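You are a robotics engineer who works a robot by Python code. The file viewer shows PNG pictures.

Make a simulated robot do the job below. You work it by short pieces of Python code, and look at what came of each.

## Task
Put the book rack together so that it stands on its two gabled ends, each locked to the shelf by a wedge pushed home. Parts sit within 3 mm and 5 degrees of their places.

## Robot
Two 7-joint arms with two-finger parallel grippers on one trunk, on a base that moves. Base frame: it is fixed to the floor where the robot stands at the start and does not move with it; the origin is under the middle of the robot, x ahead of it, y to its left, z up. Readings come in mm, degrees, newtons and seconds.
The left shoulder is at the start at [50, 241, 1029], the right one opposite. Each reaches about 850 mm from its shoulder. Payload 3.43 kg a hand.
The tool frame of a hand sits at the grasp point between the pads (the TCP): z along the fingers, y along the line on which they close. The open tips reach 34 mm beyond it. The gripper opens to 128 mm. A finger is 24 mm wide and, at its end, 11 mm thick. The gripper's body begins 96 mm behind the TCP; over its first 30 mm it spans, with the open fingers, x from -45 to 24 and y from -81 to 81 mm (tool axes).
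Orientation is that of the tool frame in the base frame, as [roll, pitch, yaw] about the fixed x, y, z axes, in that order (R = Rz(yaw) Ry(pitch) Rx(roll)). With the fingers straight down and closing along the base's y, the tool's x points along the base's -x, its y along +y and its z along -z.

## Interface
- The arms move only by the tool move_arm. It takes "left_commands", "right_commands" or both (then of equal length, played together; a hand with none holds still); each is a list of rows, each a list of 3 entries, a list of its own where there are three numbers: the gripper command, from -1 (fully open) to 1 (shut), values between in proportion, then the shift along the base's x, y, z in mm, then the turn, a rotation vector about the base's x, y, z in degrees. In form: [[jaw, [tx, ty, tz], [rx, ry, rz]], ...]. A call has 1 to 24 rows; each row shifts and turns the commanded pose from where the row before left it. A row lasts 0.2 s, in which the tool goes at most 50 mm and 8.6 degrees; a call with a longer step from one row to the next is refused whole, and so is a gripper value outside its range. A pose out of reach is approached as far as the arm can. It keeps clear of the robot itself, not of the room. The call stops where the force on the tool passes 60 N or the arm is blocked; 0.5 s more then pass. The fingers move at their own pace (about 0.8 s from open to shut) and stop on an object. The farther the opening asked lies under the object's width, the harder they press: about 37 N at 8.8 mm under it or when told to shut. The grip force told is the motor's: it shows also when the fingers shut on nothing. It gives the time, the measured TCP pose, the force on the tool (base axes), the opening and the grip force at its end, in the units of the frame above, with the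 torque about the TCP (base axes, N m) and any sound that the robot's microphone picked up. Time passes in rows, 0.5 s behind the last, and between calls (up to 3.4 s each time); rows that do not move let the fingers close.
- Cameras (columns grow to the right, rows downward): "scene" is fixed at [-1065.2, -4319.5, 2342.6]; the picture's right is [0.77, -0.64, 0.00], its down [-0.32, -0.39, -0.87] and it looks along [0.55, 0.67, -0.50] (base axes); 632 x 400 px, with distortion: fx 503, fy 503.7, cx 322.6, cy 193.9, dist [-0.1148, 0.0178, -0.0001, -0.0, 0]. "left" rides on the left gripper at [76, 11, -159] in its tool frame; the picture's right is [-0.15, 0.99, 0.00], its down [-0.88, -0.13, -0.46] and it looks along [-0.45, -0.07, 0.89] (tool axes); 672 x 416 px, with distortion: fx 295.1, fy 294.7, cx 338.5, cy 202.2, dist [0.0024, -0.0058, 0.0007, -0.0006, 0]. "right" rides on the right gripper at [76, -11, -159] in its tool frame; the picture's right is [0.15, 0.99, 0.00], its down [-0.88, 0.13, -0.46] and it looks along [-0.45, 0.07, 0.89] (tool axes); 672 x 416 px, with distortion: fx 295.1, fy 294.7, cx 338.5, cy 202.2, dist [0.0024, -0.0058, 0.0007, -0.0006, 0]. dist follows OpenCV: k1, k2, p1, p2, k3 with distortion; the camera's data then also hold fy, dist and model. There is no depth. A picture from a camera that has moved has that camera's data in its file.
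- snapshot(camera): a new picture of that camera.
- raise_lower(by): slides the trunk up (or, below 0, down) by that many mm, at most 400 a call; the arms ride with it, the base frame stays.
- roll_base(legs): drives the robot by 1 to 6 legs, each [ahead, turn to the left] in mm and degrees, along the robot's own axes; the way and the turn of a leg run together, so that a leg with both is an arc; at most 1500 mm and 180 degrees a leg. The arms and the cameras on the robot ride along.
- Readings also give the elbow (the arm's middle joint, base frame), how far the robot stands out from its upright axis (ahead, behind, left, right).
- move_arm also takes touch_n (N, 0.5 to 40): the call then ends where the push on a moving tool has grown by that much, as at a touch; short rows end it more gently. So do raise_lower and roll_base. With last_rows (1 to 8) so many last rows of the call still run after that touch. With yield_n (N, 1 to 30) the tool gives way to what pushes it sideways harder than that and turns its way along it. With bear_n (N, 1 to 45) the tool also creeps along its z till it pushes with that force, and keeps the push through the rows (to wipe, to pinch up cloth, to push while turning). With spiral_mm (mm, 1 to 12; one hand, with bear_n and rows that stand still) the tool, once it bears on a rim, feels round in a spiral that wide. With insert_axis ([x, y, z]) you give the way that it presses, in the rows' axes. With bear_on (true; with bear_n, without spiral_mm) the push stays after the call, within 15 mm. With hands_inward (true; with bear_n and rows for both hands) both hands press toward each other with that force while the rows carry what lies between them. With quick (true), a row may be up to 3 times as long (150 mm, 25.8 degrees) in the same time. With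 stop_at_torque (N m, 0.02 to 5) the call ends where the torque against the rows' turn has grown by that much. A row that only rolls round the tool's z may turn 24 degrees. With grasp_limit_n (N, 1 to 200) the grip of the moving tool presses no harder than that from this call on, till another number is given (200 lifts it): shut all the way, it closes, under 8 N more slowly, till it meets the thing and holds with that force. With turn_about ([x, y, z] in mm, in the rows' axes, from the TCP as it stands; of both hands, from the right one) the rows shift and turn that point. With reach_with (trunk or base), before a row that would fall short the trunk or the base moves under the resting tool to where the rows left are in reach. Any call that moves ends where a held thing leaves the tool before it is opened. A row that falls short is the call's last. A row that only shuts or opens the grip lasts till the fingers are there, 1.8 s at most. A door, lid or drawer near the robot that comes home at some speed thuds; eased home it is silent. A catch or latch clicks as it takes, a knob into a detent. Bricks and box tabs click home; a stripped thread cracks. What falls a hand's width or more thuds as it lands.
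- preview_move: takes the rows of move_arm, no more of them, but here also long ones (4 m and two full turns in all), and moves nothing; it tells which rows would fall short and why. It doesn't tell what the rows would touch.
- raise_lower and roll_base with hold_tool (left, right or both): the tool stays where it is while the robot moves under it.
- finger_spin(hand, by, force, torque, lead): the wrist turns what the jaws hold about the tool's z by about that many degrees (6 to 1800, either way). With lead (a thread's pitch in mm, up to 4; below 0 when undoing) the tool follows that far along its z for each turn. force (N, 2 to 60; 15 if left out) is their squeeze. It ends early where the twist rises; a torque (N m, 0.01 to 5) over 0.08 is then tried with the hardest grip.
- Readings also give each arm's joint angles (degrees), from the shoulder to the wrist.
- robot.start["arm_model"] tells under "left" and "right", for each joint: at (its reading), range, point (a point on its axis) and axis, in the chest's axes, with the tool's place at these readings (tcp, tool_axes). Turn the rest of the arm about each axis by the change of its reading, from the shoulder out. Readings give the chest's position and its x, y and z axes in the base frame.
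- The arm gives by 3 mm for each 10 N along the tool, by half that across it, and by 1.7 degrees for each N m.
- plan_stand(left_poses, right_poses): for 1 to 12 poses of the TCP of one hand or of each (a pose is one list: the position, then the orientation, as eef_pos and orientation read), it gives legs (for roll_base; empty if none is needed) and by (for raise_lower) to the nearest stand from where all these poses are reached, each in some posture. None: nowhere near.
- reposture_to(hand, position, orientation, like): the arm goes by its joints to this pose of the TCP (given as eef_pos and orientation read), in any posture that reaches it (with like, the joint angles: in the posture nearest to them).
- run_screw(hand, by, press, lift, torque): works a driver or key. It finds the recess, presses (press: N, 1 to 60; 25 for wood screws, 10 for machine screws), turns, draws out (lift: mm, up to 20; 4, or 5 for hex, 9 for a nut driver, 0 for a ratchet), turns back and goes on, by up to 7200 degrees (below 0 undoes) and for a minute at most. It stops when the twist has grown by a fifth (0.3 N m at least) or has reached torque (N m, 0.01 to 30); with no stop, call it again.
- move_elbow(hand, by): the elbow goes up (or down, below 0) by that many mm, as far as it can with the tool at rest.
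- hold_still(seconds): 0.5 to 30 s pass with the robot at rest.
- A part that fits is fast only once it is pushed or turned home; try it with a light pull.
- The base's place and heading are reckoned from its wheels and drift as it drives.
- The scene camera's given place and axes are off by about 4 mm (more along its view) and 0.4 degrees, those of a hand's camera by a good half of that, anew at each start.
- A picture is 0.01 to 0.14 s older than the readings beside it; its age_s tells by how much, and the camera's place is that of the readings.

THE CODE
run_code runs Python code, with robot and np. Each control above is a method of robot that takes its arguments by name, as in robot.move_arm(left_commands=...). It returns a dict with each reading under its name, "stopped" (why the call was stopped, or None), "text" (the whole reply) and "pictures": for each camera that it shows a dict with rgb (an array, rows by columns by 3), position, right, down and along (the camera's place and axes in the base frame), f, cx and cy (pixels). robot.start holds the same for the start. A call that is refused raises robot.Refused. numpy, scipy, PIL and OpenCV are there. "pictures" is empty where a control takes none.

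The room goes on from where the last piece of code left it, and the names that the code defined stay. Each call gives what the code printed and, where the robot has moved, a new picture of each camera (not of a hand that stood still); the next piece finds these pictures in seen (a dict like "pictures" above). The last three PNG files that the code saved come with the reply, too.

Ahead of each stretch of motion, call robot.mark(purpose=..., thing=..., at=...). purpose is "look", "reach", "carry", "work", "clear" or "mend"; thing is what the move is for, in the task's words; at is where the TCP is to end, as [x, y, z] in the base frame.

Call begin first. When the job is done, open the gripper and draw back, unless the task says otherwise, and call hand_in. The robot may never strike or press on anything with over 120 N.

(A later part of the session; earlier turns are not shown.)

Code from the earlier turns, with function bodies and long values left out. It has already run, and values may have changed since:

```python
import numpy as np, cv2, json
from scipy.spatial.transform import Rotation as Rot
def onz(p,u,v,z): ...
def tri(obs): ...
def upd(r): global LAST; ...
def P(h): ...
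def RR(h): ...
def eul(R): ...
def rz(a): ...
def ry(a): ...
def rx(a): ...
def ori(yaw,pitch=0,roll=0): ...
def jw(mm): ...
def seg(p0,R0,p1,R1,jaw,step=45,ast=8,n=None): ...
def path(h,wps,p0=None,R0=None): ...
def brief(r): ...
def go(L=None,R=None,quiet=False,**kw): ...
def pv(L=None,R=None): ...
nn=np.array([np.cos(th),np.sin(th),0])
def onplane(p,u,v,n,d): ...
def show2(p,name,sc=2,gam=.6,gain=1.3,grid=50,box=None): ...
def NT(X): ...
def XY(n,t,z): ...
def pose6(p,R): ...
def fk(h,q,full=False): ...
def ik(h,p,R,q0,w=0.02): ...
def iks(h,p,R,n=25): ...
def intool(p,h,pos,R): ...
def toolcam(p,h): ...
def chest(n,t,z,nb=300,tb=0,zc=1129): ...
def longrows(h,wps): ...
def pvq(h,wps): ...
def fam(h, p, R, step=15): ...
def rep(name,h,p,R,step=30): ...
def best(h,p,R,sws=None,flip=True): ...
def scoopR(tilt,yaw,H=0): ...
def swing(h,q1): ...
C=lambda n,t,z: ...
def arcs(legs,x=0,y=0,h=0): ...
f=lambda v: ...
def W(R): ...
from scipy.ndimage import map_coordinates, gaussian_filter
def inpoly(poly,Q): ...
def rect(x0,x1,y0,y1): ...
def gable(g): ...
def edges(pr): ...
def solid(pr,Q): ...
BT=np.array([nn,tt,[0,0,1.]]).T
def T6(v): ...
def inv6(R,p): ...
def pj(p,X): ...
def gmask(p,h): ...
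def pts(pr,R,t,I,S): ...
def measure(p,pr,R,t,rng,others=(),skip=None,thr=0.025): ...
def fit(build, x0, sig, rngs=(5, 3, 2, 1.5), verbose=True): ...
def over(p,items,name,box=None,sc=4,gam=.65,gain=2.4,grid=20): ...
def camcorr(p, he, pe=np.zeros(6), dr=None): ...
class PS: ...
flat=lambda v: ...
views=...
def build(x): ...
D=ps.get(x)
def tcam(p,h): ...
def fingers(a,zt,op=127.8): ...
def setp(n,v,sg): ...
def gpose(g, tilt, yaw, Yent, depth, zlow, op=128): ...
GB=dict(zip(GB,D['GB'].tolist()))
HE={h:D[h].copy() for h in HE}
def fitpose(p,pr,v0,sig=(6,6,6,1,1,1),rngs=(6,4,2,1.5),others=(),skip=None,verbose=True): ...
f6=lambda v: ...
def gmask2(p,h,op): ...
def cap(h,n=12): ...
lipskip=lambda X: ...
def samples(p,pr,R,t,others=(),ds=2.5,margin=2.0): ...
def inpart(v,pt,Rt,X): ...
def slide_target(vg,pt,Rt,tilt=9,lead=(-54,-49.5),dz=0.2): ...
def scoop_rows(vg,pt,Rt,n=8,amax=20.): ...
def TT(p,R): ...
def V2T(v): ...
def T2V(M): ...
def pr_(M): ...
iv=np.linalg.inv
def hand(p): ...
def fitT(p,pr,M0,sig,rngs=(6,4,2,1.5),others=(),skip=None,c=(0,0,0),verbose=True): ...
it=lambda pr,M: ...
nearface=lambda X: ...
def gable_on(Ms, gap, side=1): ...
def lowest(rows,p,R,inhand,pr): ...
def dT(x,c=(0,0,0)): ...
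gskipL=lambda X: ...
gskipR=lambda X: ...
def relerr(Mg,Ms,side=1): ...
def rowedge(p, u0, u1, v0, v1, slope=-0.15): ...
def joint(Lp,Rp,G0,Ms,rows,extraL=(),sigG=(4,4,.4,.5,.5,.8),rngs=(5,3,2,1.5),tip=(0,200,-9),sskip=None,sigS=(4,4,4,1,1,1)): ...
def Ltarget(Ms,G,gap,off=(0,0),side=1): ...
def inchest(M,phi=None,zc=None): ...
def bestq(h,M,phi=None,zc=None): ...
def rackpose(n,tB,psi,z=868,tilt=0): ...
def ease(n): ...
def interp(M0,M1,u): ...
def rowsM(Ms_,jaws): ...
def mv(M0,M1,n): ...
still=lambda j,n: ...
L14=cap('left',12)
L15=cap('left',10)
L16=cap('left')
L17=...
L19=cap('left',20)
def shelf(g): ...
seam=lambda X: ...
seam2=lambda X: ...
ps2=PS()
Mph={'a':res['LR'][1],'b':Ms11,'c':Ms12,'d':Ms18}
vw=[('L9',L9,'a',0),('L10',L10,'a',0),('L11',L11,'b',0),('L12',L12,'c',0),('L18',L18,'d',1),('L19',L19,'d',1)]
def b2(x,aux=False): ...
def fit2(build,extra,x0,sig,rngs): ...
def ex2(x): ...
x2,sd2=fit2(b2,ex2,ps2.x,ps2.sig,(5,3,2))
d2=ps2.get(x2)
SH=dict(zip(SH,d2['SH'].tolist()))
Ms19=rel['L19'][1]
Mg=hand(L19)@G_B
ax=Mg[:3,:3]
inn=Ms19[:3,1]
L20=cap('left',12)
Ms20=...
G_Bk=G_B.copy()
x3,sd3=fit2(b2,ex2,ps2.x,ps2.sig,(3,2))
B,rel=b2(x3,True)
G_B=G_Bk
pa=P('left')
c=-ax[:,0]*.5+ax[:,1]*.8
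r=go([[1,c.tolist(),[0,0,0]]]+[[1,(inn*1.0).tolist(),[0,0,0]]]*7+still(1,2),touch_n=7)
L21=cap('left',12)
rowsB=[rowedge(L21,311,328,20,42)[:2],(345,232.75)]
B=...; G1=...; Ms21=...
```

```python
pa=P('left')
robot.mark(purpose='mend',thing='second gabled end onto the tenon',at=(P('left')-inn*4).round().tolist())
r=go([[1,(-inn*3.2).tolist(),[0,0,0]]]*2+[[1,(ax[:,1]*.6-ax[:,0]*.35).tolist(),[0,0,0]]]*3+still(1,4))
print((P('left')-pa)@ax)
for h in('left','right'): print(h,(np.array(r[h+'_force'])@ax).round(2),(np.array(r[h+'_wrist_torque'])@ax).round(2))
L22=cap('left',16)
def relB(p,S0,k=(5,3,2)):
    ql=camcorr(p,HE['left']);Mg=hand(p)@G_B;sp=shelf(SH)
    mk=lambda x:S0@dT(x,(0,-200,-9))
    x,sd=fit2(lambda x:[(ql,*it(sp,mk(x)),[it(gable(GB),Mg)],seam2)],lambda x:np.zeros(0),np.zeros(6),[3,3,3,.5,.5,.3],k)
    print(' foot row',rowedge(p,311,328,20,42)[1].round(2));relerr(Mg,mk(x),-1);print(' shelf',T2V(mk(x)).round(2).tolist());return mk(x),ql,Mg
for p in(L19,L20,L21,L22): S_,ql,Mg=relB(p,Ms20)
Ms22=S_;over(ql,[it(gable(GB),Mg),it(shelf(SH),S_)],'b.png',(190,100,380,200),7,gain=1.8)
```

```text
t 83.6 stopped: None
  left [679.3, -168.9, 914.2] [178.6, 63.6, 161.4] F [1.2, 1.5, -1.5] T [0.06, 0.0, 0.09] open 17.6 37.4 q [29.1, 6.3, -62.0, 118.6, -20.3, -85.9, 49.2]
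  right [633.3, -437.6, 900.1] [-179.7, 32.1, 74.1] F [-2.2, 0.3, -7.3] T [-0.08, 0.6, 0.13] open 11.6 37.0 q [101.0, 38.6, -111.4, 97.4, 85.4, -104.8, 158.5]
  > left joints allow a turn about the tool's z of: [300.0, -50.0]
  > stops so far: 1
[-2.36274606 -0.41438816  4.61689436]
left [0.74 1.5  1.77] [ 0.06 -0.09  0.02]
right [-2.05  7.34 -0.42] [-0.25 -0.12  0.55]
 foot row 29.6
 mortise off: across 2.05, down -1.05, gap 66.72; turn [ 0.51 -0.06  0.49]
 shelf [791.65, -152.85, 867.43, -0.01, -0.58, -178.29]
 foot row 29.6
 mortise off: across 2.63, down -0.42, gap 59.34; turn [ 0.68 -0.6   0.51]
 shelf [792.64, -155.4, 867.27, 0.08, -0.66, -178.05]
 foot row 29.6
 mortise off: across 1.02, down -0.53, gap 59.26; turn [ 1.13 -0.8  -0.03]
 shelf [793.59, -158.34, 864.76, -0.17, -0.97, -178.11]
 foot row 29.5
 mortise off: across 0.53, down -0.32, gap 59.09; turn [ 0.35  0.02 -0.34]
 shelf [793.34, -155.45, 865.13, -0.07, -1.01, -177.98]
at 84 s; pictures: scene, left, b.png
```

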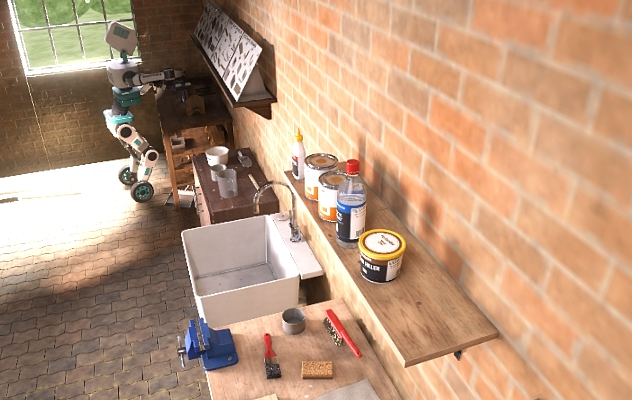

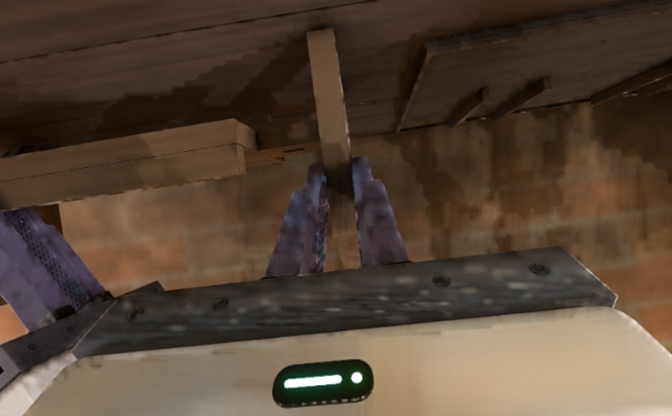

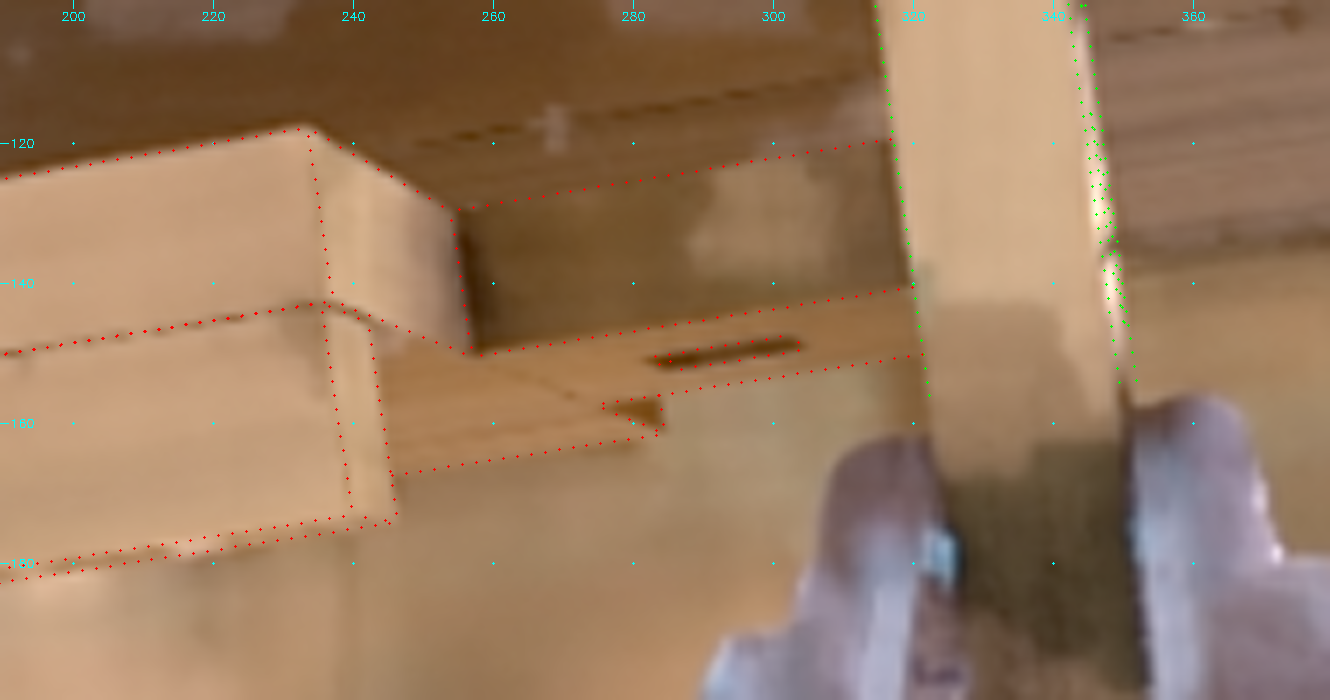

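```python
def about_mortise(HL,G,d,w,n):
    # rows that shift (d) and turn (w) the held end, in its own axes, about the mortise
    seq=[HL@G@dT(np.r_[d,w]*k/n,(0,0,-GB['T']))@iv(G) for k in range(n+1)];return rowsM(seq,1)
pa=P('left');HL=hand(L22)
robot.mark(purpose='work',thing='second gabled end onto the tenon',at=(P('left')+inn*58).round().tolist())
r=go(about_mortise(HL,G_B,[.7,-1.2,0],[0,0,-.7],2)+about_mortise(HL,G_B,[0,0,-7],[0,0,-.3],7)+still(1,3),touch_n=8)
print((P('left')-pa)@ax)
for h in('left','right'): print(h,(np.array(r[h+'_force'])@ax).round(2),(np.array(r[h+'_wrist_torque'])@ax).round(2))
L23=cap('left',16);Ms23,ql,Mg=relB(L23,Ms22,(6,4,2));over(ql,[it(gable(GB),Mg),it(shelf(SH),Ms23)],'b.png',(190,100,380,200),7,gain=1.8)
```

```text
t 86.2 stopped: None
  left [678.5, -176.7, 914.2] [178.3, 64.1, 161.1] F [0.1, -0.4, -2.1] T [0.06, 0.16, -0.02] open 17.6 36.9 q [29.0, 5.4, -62.8, 117.8, -21.5, -85.5, 49.6]
  right [633.5, -437.4, 900.2] [-179.8, 32.0, 73.7] F [-0.9, -0.2, -8.8] T [-0.01, 0.48, 0.1] open 11.6 37.3 q [101.0, 38.8, -111.4, 97.5, 85.4, -104.6, 158.6]
  > left joints allow a turn about the tool's z of: [300.0, -50.0]
  > stops so far: 1
[ 1.51859854 -0.09762147 -7.69183519]
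left [ 0.25  2.09 -0.37] [0.01 0.02 0.17]
right [-0.64  8.81 -0.53] [-0.15 -0.09  0.46]
 foot row 29.5
 mortise off: across 2.33, down 0.08, gap 50.75; turn [ 0.33 -0.   -0.82]
 shelf [792.36, -154.54, 866.24, -0.2, -0.99, -178.03]
at 86 s; pictures: scene, left, b.png
```

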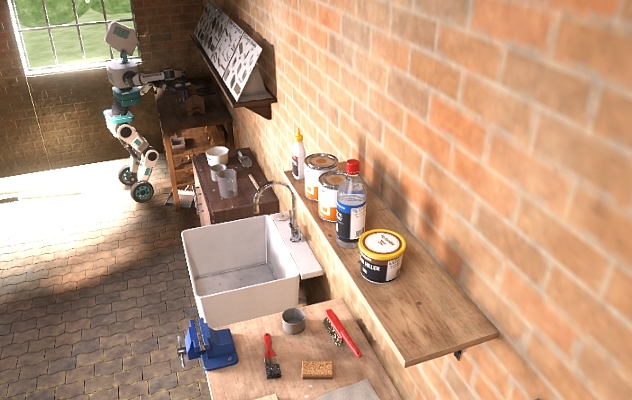

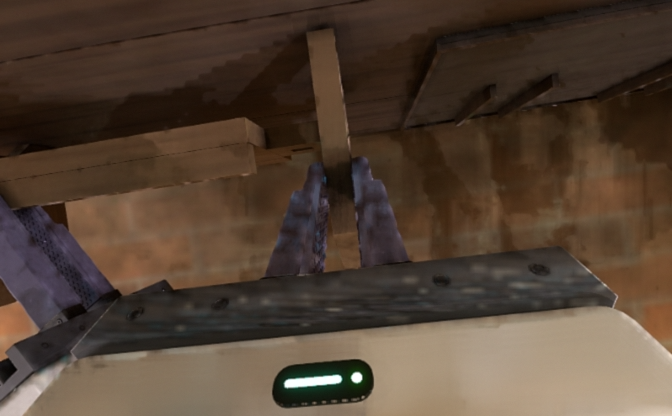

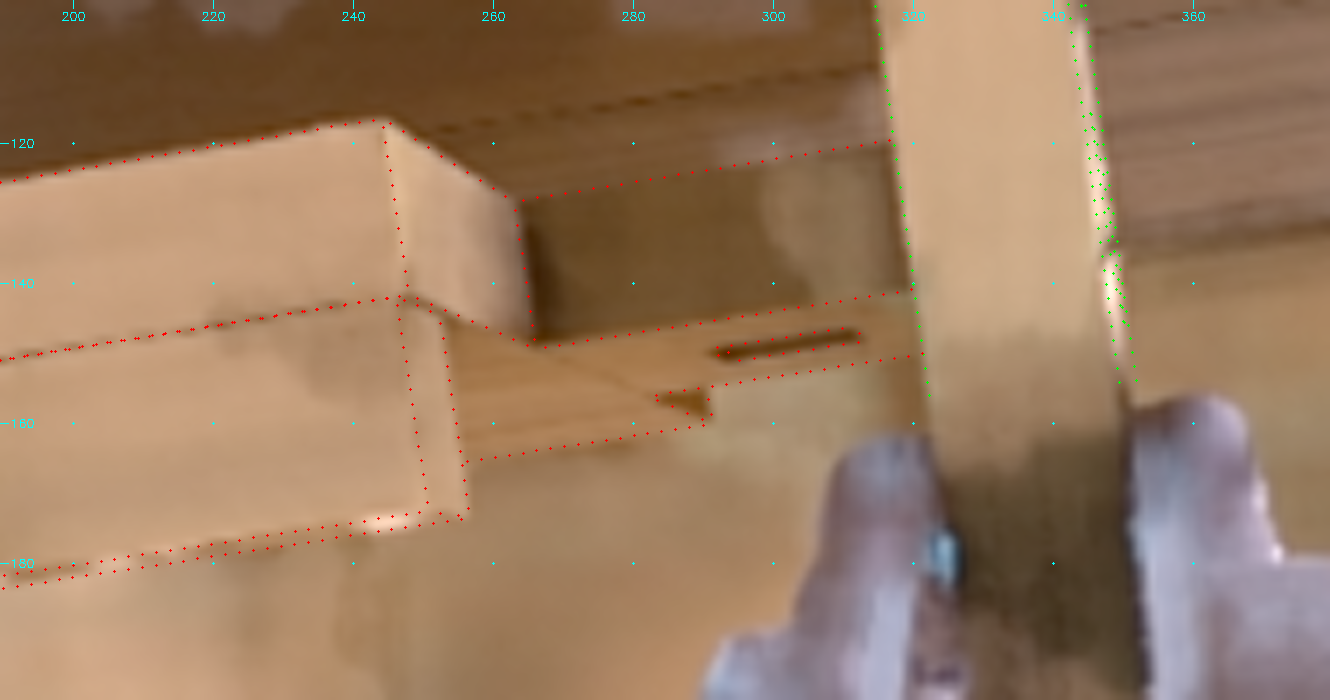

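```python
inn=Ms23[:3,1];pa=P('left')
robot.mark(purpose='work',thing='second gabled end onto the tenon',at=(P('left')+inn*50).round().tolist())
r=go([[1,(inn*3).tolist(),[0,0,0]]]+[[1,(inn*5.5).tolist(),[0,0,0]]]*6+[[1,(inn*1.8).tolist(),[0,0,0]]]*11,touch_n=6)
print((P('left')-pa)@ax)
L24=cap('left',16);Ms24,ql,Mg=relB(L24,Ms23,(6,4,2));over(ql,[it(gable(GB),Mg),it(shelf(SH),Ms24)],'b.png',(230,90,420,200),7,gain=1.8)
```

```text
t 90.7 stopped: stopped in row 18 (left hand): the force on the tool changed by as much as was asked; the commanded pose now lies on the row's line, as far along as the tool got
  left [662.0, -227.2, 913.1] [178.0, 64.0, 160.8] F [0.3, 0.3, -3.6] T [0.1, 0.17, 0.11] open 17.6 36.7 q [30.0, -3.0, -66.8, 110.6, -25.8, -87.3, 51.5]
  right [632.6, -439.7, 900.0] [-179.8, 32.1, 73.8] F [0.0, -0.3, -8.2] T [0.01, 0.44, 0.1] open 11.6 37.2 q [101.1, 39.1, -111.4, 97.8, 85.2, -104.7, 158.5]
  > left joints allow a turn about the tool's z of: [270.0, -30.0]
  > stops so far: 1
  > stopped in row 18 (left hand): the force on the tool changed by as much as was asked; the commanded pose now lies on the row's line, as far along as the tool got
[ -0.969996     0.64014954 -53.12588179]
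 foot row 29.4
 mortise off: across 0.22, down -0.19, gap 2.77; turn [ 0.62 -0.1  -0.61]
 shelf [793.59, -159.18, 864.46, -0.04, -0.87, -178.16]
at 91 s; pictures: scene, left, b.png
```

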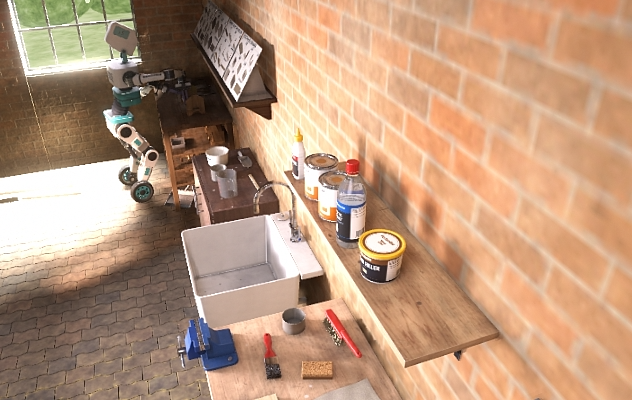

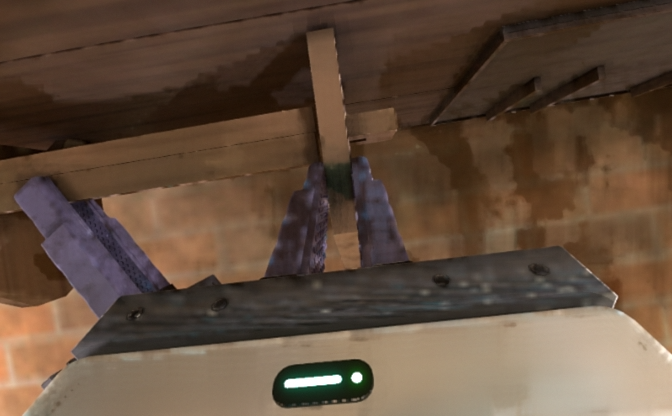

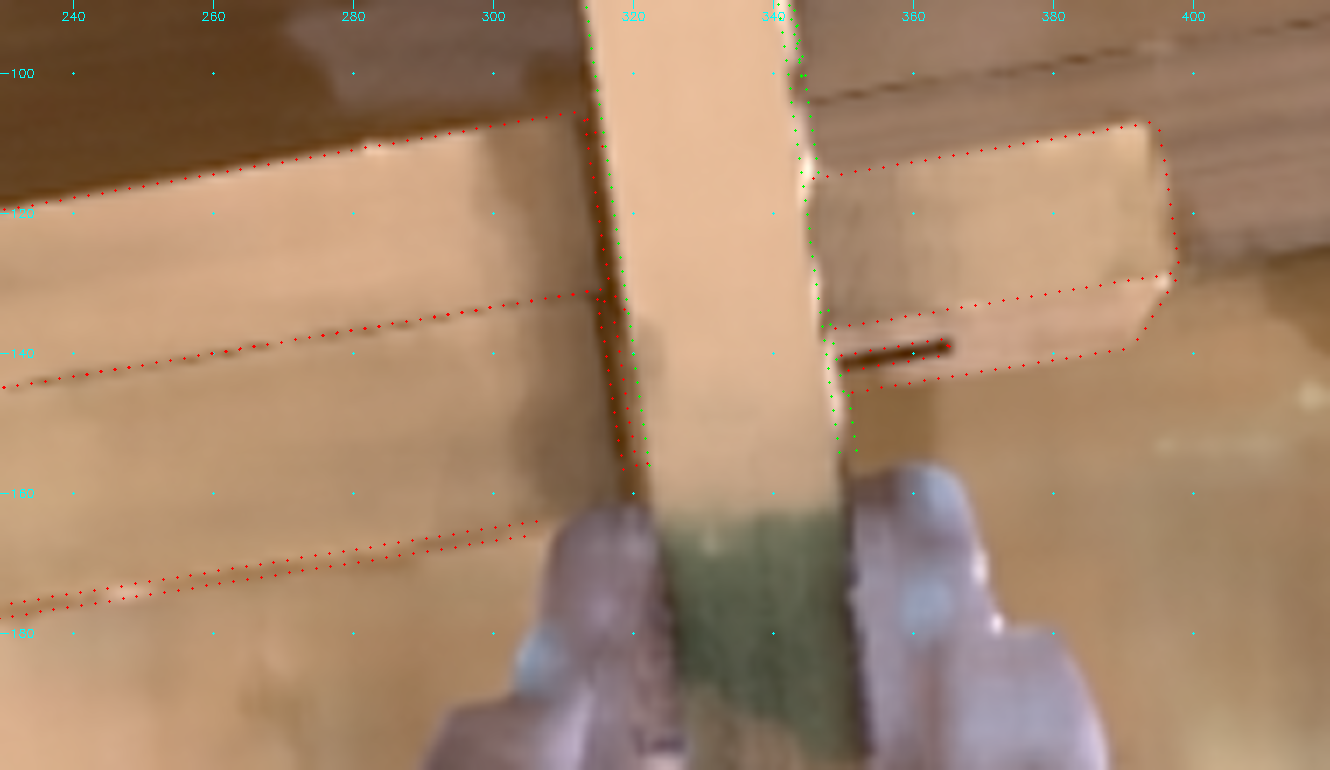

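```python
inn=Ms24[:3,1];sh=-nn*40
def both(k):
    up=np.array([0,0,1.])
    Ld=[inn*1+up*1.5,inn*1+up*1.5+sh*.1,sh*.25,sh*.3,sh*.25,sh*.1-up*2,-up*2,-up*1.5,inn*.7-up*.5]
    Rd=[up*2.5,up*2.5+sh*.1,sh*.25,sh*.3,sh*.25,sh*.1-up*2,-up*2,-up*2,-up*1]
    f=lambda D_:[[1,d.tolist(),[0,0,0]] for d in D_];return f(Ld),f(Rd)
Lr,Rr=both(0)
RLn=RR('left');back=RLn.apply([0,0,-45])
r=pv(Lr+[[jw(45),back.tolist(),[0,0,0]]],Rr+[[jw(45),[0,0,0],[0,0,0]]])
```

```text
every row is in reach
at 91 s; pictures: scene
```

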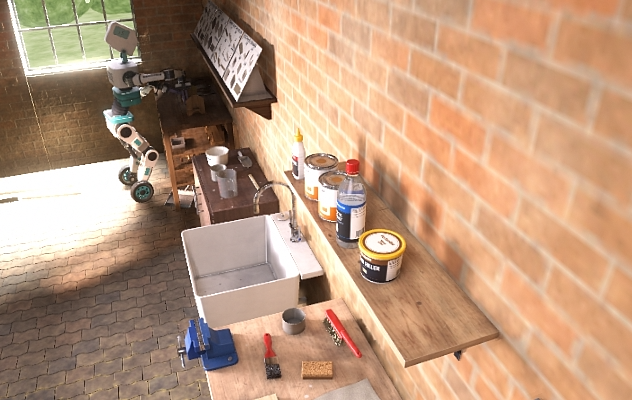

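```python
robot.mark(purpose='carry',thing='book rack',at=(P('left')+sh+[0,0,-3]).round().tolist())
r=go(Lr+still(1,3),Rr+still(1,3))
print(NT(P('left')),NT(P('right')))
S0_=Ms24.copy();S0_[:3,3]+=sh+[0,0,-2]
L25=cap('left',12);Ms25,ql,Mg=relB(L25,S0_,(6,4,2));over(ql,[it(gable(GB),Mg),it(shelf(SH),Ms25)],'b.png',(230,10,420,200),6,gain=1.8)
```

```text
t 93.2 stopped: None
  left [624.2, -213.9, 910.9] [177.8, 64.5, 160.7] F [0.4, 3.7, -1.1] T [0.06, -0.05, 0.1] open 17.6 37.1 q [26.2, -1.7, -71.0, 116.7, -30.7, -91.5, 51.9]
  right [594.3, -427.0, 899.8] [179.8, 32.2, 73.6] F [-0.7, -3.4, -5.6] T [-0.08, 0.37, 0.15] open 11.6 37.1 q [104.1, 40.9, -114.4, 107.5, 87.9, -103.8, 166.0]
  > left joints allow a turn about the tool's z of: [270.0, -20.0]
  > right joints allow a turn about the tool's z of: [0.0, -330.0]
  > stops so far: 1
[659.8  -1.3 910.9] [ 700.2 -212.7  899.8]
 foot row 29.5
 mortise off: across -3.30, down -1.10, gap 2.31; turn [ 0.93 -0.64 -0.57]
 shelf [755.18, -159.0, 863.82, 0.2, -0.33, -178.62]
at 93 s; pictures: scene, right, left, b.png
```

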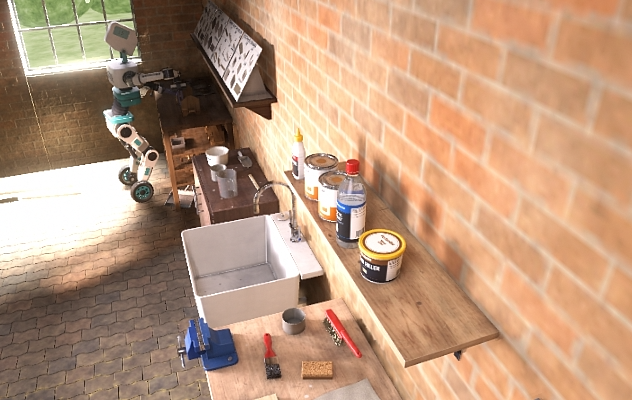

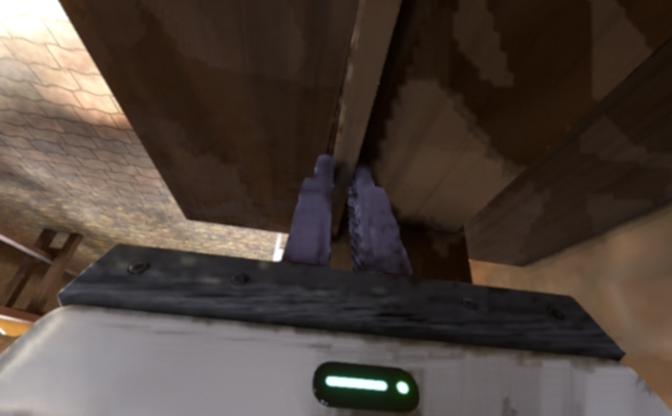

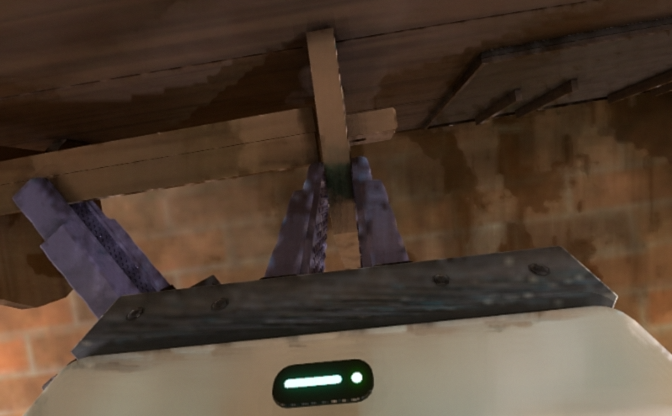

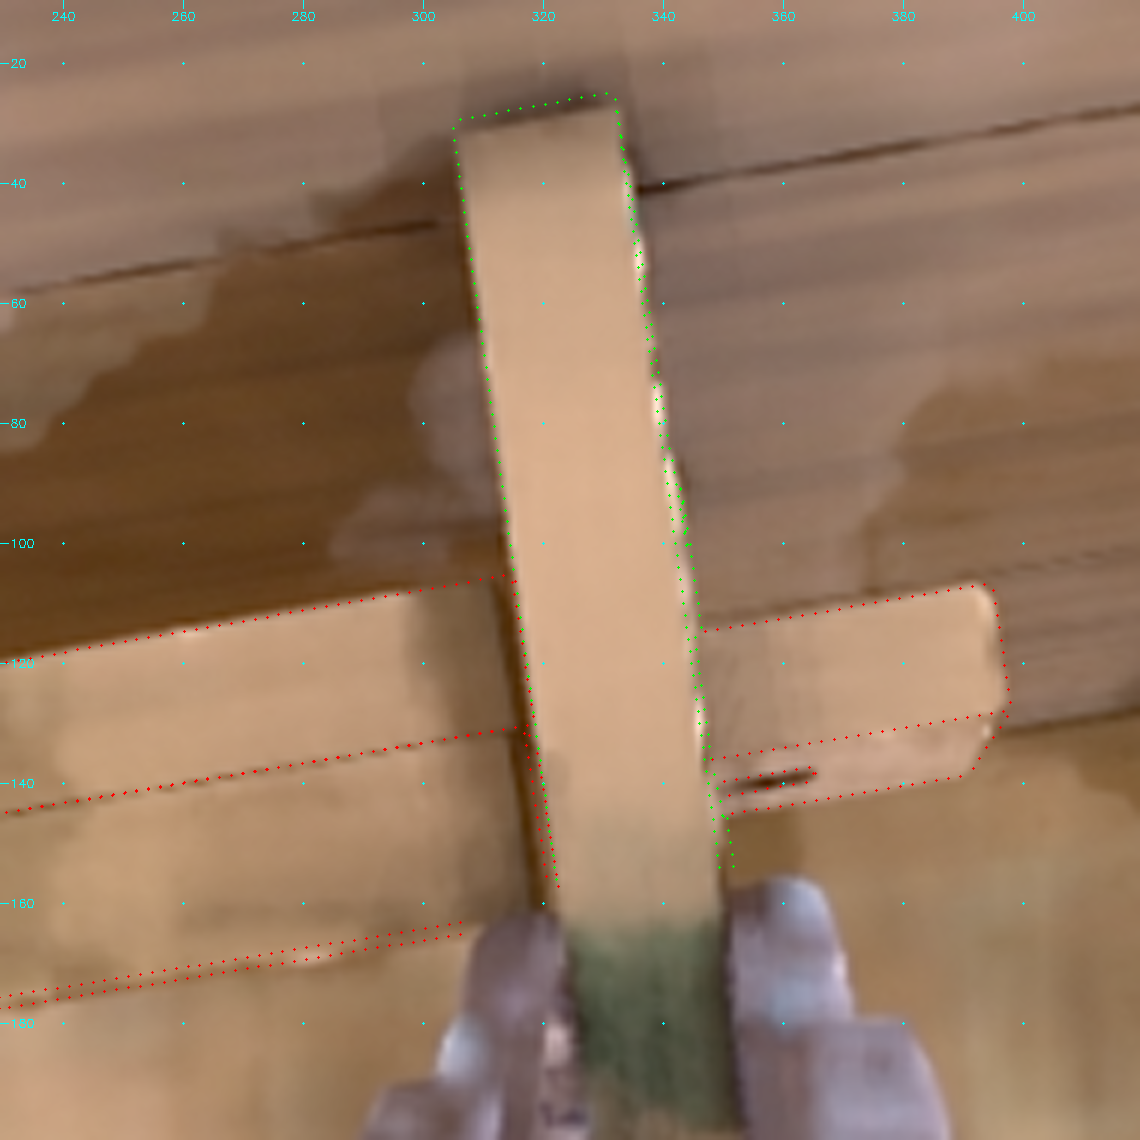

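```python
WG=dict(l=75,a=10.5,b=20,c=11,s=0)
def wedge(g):
    # head at y=0, tip at y=l; side A at x=0 (head) .. x=s (tip); top face z=0
    return [([(0,0),(g['b'],0),(g['s']+g['a'],g['l']),(g['s'],g['l'])],[],-g['c'],0)]
cams={n:camcorr(p,D[h],D[n],D[dr] if dr else None) for n,p,h,dr,_ in views}
for nm,q,uvs in[('w1',cams['L2'],[(421,76.5),(418.5,87),(380.5,84),(381.5,78.5)]),('w2',cams['L2'],[(403.5,95),(397.5,102.5),(424,116),(428,112)])]:
    X=np.array([NT(onz(q,*uv,817)) for uv in uvs])[:,:2];e=np.roll(X,-1,0)-X;print(nm,X.tolist(),np.linalg.norm(e,axis=1).round(1),np.degrees(np.arctan2(e[:,1],e[:,0])).round(1))
show2(L17,'a.png',5,.6,3,20,(0,0,220,200));show2(L15,'b.png',6,.6,3,20,(50,0,230,160))
```

```text
w1 [[742.6, 569.3], [764.1, 570.8], [759.1, 496.8], [748.0, 496.7]] [21.6 74.2 11.1 72.8] [   4.   -93.9 -179.5   94.3]
w2 [[781.8, 546.0], [798.8, 538.0], [831.0, 601.8], [820.8, 607.2]] [18.8 71.5 11.5 72.6] [ -25.2   63.2  152.1 -122.5]
at 93 s; pictures: a.png, b.png
```

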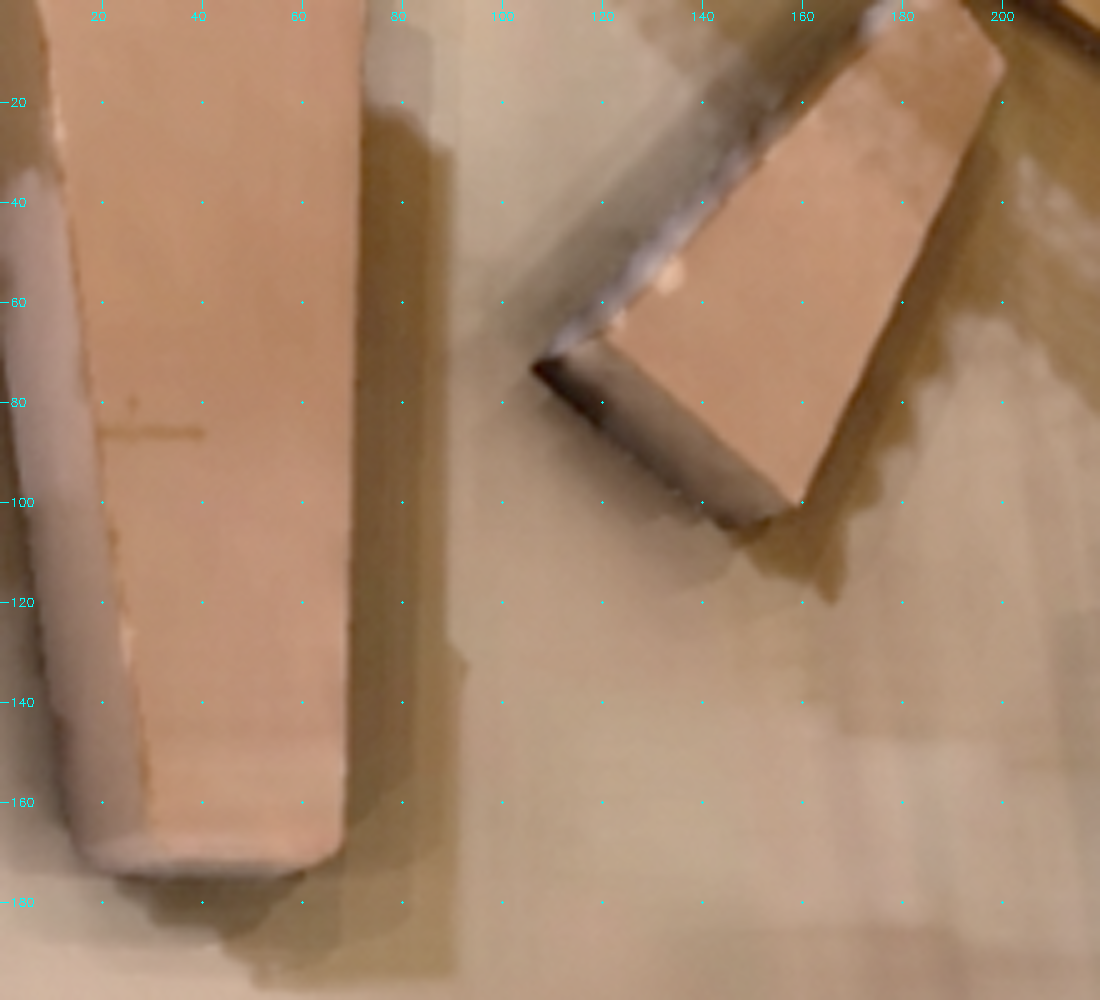

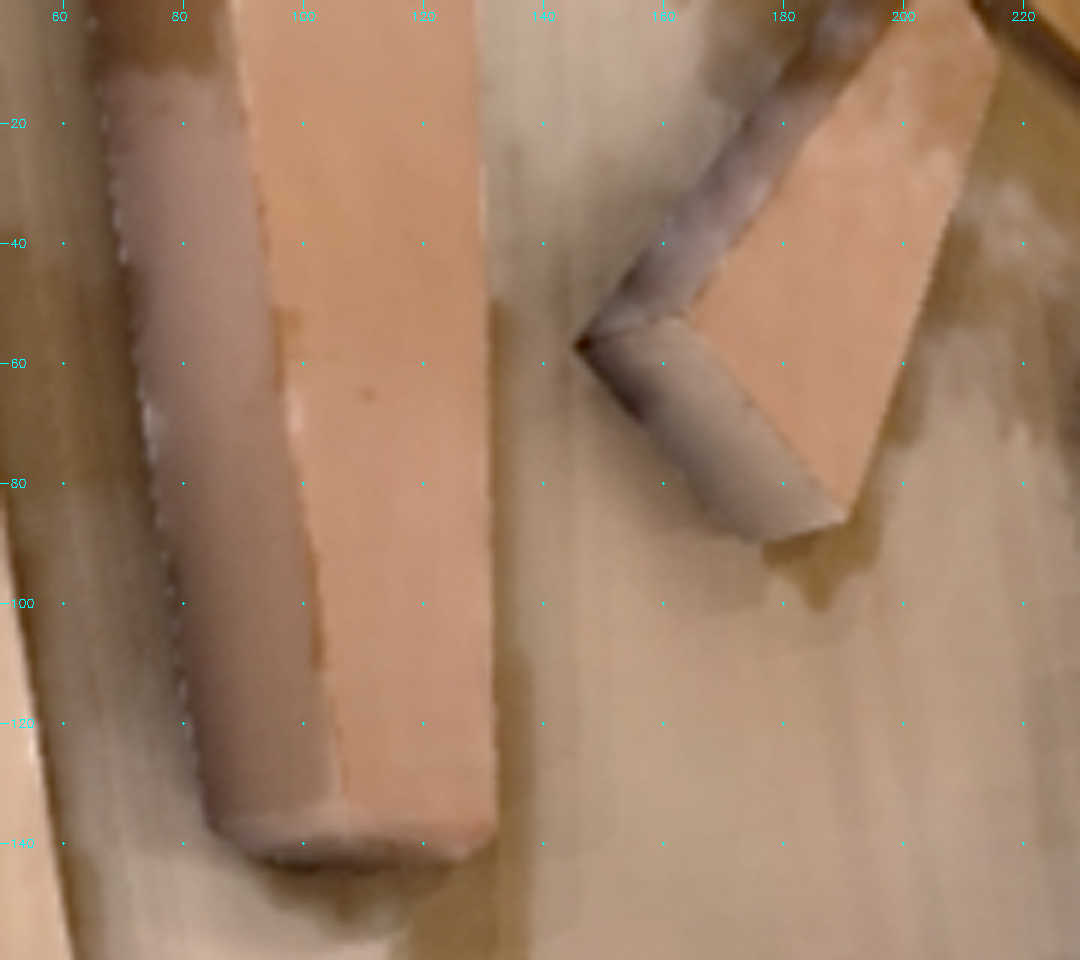

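```python
WG=dict(l=73,a=11,b=20.5,c=11.5,s=3)
def wedge(g):
    # head centre at origin, tip toward +y, top face z=0; s: offset of the tip's centre
    return [([(-g['b']/2,0),(g['b']/2,0),(g['s']+g['a']/2,g['l']),(g['s']-g['a']/2,g['l'])],[],-g['c'],0)]
ps3=PS();ps3.add('WG',list(WG.values()),[2,1,1,1,4]);ps3.add('w1',[753,570,817,182],[4,4,2,4]);ps3.add('w2',[790.5,542,817,-27],[4,4,2,4])
wv=[('L1',cams['L1']),('L2',cams['L2']),('L14',camcorr(L14,HE['left'])),('L15',camcorr(L15,HE['left'])),('L16',camcorr(L16,HE['left'])),('L17',camcorr(L17,HE['left']))]
for n,q in wv: ps3.add(n,np.zeros(6),[1.2,1.2,1.2,.15,.15,.15])
def b3(x):
    d=ps3.get(x);wp=wedge(dict(zip(WG,d['WG'])));o=[]
    for n,q in wv:
        q=camcorr(q,np.zeros(6),d[n]);o+=[(q,wp,*flat(d['w1'])),(q,wp,*flat(d['w2']))]
    return o
x4,sd4=fit(b3,ps3.x,ps3.sig,(9,6,4,2,1.5));d4=ps3.get(x4);e4=ps3.get(sd4)
for k in('WG','w1','w2'): print(k,d4[k].round(2).tolist(),e4[k].round(2).tolist())
B=b3(x4);over(B[6][0],[B[6][1:],B[7][1:]],'a.png',(50,0,230,160),6,.6,3);over(B[2][0],[B[2][1:],B[3][1:]],'b.png',(370,65,440,125),14,.7,2)
```

```text
n [51, 23, 45, 35, 182, 121, 178, 115, 156, 134, 180, 144] rms 0.27
WG [73.51, 10.58, 20.57, 11.65, 0.2] [0.47, 0.08, 0.13, 0.09, 0.4]
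w1 [754.87, 569.33, 817.69, 179.72] [0.78, 0.85, 0.88, 0.32]
w2 [790.34, 541.12, 817.99, -30.17] [0.92, 0.73, 0.86, 0.32]
at 93 s; pictures: a.png, b.png
```

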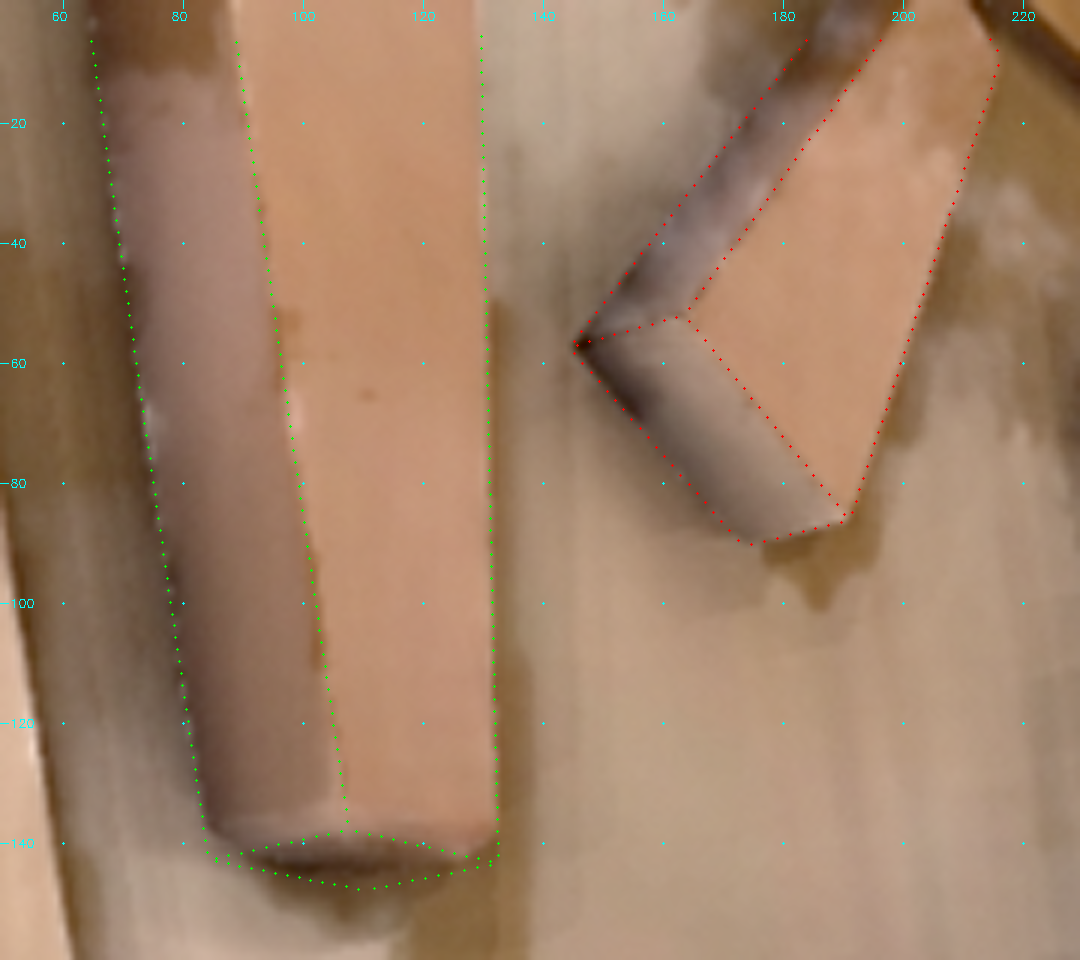

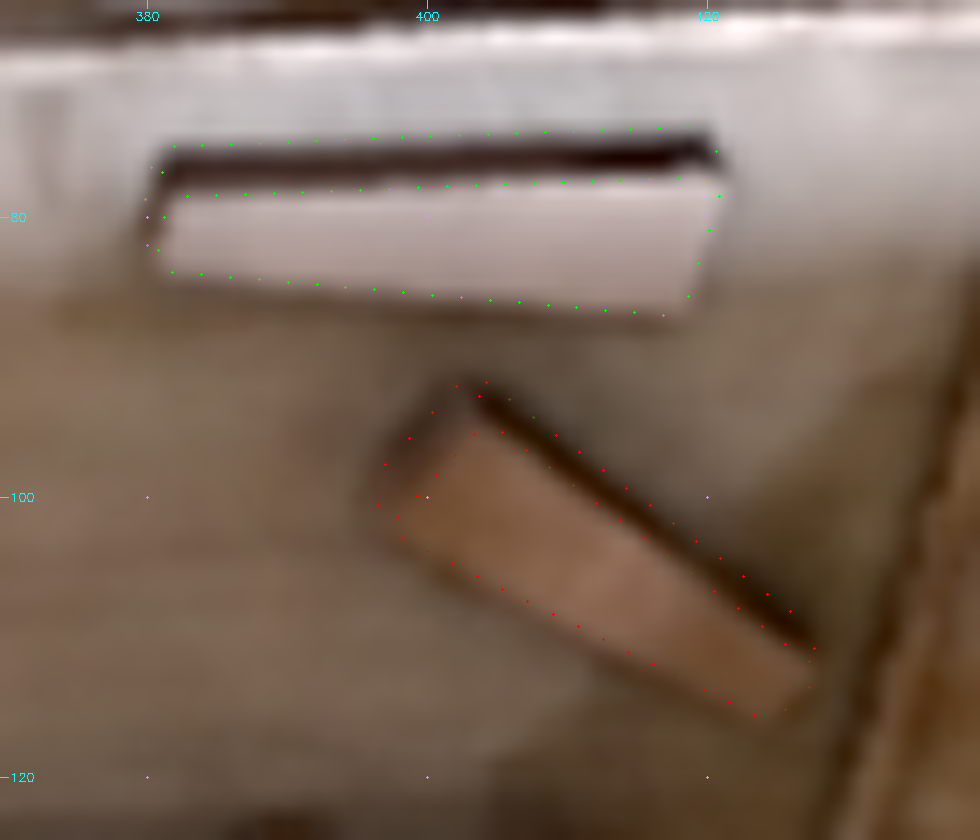

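```python
WG=dict(zip(WG,d4['WG'].tolist()));WG['s']=0
q=B[6][0];im=q['rgb'].mean(2);Rw,tw_=flat(d4['w1'])
for row in(20,60,100,140):
    u=np.arange(25,75);g=np.diff(gaussian_filter(im[row-2:row+3].mean(0),.7))[u];i=u[g.argmin()]+.5
    X=Rw.T@(onz(q,i,row,811.3)-tw_);print(row,i,X.round(1),'gap',round(X[0]-(WG['b']/2-(WG['b']-WG['a'])/2*X[1]/WG['l']),1))
def pickM(w,lean,zt=807.5,yg=50):
    Rw,tw_=flat(w);R=Rot.from_matrix(np.array([-Rw[:,1],-Rw[:,0],-Rw[:,2]]).T)*ry(-lean)
    low=min(R.apply([xx,0,34])[2] for xx in(-11.7,11.7));p=tw_+Rw@[0,yg,0]-R.apply([0,0,29]);p[2]=zt-low;return TT(p,R)
for ln in(0,15,-15): print(ln,(BT.T@pickM(d4['w2'],ln)[:3,:3]).round(2).tolist())
Mrack=V2T([755,-159,863,0,0,-178.4])
def insM(Mr,side,zup,lean=0):
    R=Rot.from_matrix(Mr[:3,:3])*ori(-90*side,lean);return TT(Mr[:3,3]+Mr[:3,:3]@[0,side*(SH['L']+18+15),zup],R)
for phi in(0,-4,-8):
    print(phi,'w1',bestq('left',pickM(d4['w1'],0),phi));print('  w2',bestq('left',pickM(d4['w2'],0),phi),bestq('left',pickM(d4['w2'],15),phi))
    for sd_ in(1,-1): print('  ins',sd_,bestq('right',insM(Mrack,sd_,45),phi),bestq('right',insM(Mrack,sd_,110),phi)[:2])
print(insM(Mrack,1,45).round(2))
```

```text
20 39.5 [21.3 34.6 -6.4] gap 13.4
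60 45.5 [20.2 48.4 -6.4] gap 13.2
100 51.5 [19.2 62.2 -6.4] gap 13.2
140 58.5 [18.  76.  -6.4] gap 12.9
0 [[-0.5, -0.86, 0.0], [-0.86, 0.5, 0.0], [0.0, 0.0, -1.0]]
15 [[-0.49, -0.86, 0.13], [-0.84, 0.5, 0.22], [-0.26, 0.0, -0.97]]
-15 [[-0.49, -0.86, -0.13], [-0.84, 0.5, -0.22], [0.26, 0.0, -0.97]]
0 w1 (571, 36, 105, [91, 55, -107, 50, 101, -78, -97], 'W', [531, 542, -58])
  w2 (657, None) (597, 30, 45, [67, 41, -32, 33, 35, -84, 40], 'W', [558, 548, -64])
  ins 1 (493, 33, 105, [105, 46, -112, 80, 102, -81, -61], 'W', [537, -318, 9]) (498, 27)
  ins -1 (556, -129, 0, [-121, -153, 165, 56, 0, -120, 119], 'W', [527, 46, 9]) (561, -127)
-4 w1 (559, 37, 105, [93, 63, -109, 55, 100, -78, -96], 'W', [492, 578, -58])
  w2 (645, None) (585, 39, 105, [89, 56, -105, 41, 90, -69, 52], 'W', [518, 585, -64])
  ins 1 (509, 33, 105, [103, 40, -110, 75, 103, -82, -63], 'W', [558, -280, 9]) (515, 27)
  ins -1 (573, -124, 0, [-109, -147, -11, -34, -180, -108, 119], 'W', [522, 82, 9]) (577, -123)
-8 w1 (548, 9, 150, [-57, 127, 4, 60, 144, -58, -108], 'W', [451, 611, -58])
  w2 (635, None) (574, 40, 105, [90, 64, -106, 48, 89, -69, 54], 'W', [476, 620, -64])
  ins 1 (526, 32, 105, [101, 32, -108, 69, 103, -82, -66], 'W', [576, -241, 9]) (531, 26)
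  ins -1 (588, -121, 0, [-113, -144, 166, 39, 0, -111, 118], 'W', [515, 119, 9]) (593, -119)
[[-3.0000e-01 -9.6000e-01  0.0000e+00  6.0960e+02]
 [-9.6000e-01  3.0000e-01  0.0000e+00 -5.6789e+02]
 [-0.0000e+00  0.0000e+00 -1.0000e+00  9.0800e+02]
 [ 0.0000e+00  0.0000e+00  0.0000e+00  1.0000e+00]]
at 93 s; pictures: none, as the robot has not moved
```

```python
HL=TT(P('left'),RR('left'));HR=TT(P('right'),RR('right'))
Lb=TT(P('left')+RR('left').apply([-8,0,-40]),RR('left'))
Lm=TT(XY(690,420,960),Rot.from_matrix(pickM(d4['w1'],0)[:3,:3]))
Lw=interp(Lb,Lm,.15);Lw[:3,3]=XY(630,70,960)
L1r=still(jw(26),2)+rowsM([HL]+mv(HL,Lb,3),jw(26))
L2r=rowsM([Lb]+[interp(Lb,Lw,u) for u in(.25,.6,1)]+[interp(Lw,Lm,u) for u in np.cumsum([.085]*11+[.045,.02])],jw(34))
Ru=HR.copy();Ru[2,3]+=125
Rs_=TT(XY(680,-40,1075),W(ori(0,0)))
R2r=still(jw(34),2)+rowsM([HR]+[interp(HR,Ru,u) for u in(.15,.45,.75,1)]+[interp(Ru,Rs_,u) for u in np.cumsum([.06]+[.085]*10+[.06,.03])],jw(34))
print(max(np.linalg.norm(r_[2]) for r_ in L2r+R2r),len(L1r),len(L2r),len(R2r))
r=pv(L1r+L2r,still(1,5)+R2r)
```

```text
7.831803795695592 5 16 19
every row is in reach
at 93 s; pictures: scene
```

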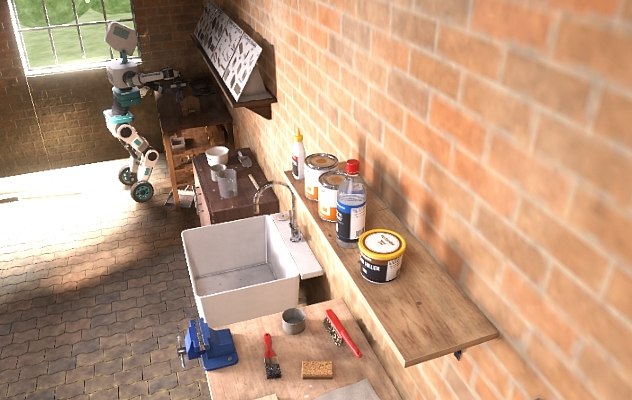

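```python
robot.mark(purpose='clear',thing='book rack',at=Lb[:3,3].round().tolist())
r=go(L1r+still(jw(26),2),still(1,5)+R2r[:2])
L26=cap('left',12)
def fitrack(p,S0,gaps0=(1.,1.),sig=(4,4,3,.3,.3,.7),rngs=(6,4,2),c=(0,0,0),he=None,skip=seam):
    q=camcorr(p,HE[p['h']] if he is None else he);sp=shelf(SH);gp=gable(GB)
    def mk(x):
        S=S0@dT(x[:6],c);return S,gable_on(S,gaps0[0]+x[6],1)@dT([0,0,0,x[8],0,0]),gable_on(S,gaps0[1]+x[7],-1)@dT([0,0,0,x[9],0,0])
    def b(x):
        S,A_,B_=mk(x);I=[it(sp,S),it(gp,A_),it(gp,B_)]
        return [(q,*I[0],I[1:],skip),(q,*I[1],[I[0],I[2]]),(q,*I[2],I[:2])]
    x,sd=fit2(b,lambda x:np.zeros(0),np.zeros(10),list(sig)+[1.5,1.5,1,1],rngs);S,A_,B_=mk(x)
    print(' rack',T2V(S).round(2).tolist(),'gaps',(x[6:8]+gaps0).round(2),sd[6:8].round(2),'lean',x[8:].round(2));return S,A_,B_,q
S26,A_,B_,q=fitrack(L26,Mrack,(1,2.5));over(q,[it(shelf(SH),S26),it(gable(GB),A_),it(gable(GB),B_)],'a.png',(0,10,440,280),3,gain=1.8)
```

```text
t 96.2 stopped: None
  left [591.2, -208.3, 934.8] [178.8, 64.3, 161.7] F [0.8, -0.3, -0.2] T [0.02, 0.02, -0.01] open 25.6 0.2 q [25.8, -3.4, -73.4, 122.5, -32.7, -98.7, 49.9]
  right [594.4, -426.2, 898.3] [-179.7, 32.1, 73.8] F [-0.8, -1.0, 0.2] T [0.0, -0.01, 0.01] open 33.5 0.1 q [103.7, 40.7, -114.3, 106.9, 88.2, -103.7, 165.7]
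  > left joints allow a turn about the tool's z of: [270.0, -10.0]
  > right joints allow a turn about the tool's z of: [0.0, -330.0]
  > stops so far: 1
 rack [757.92, -159.88, 862.21, -0.04, -0.1, -177.58] gaps [4.   1.08] [0.53 0.19] lean [ 0.   -0.15]
at 96 s; pictures: scene, right, left, a.png
```

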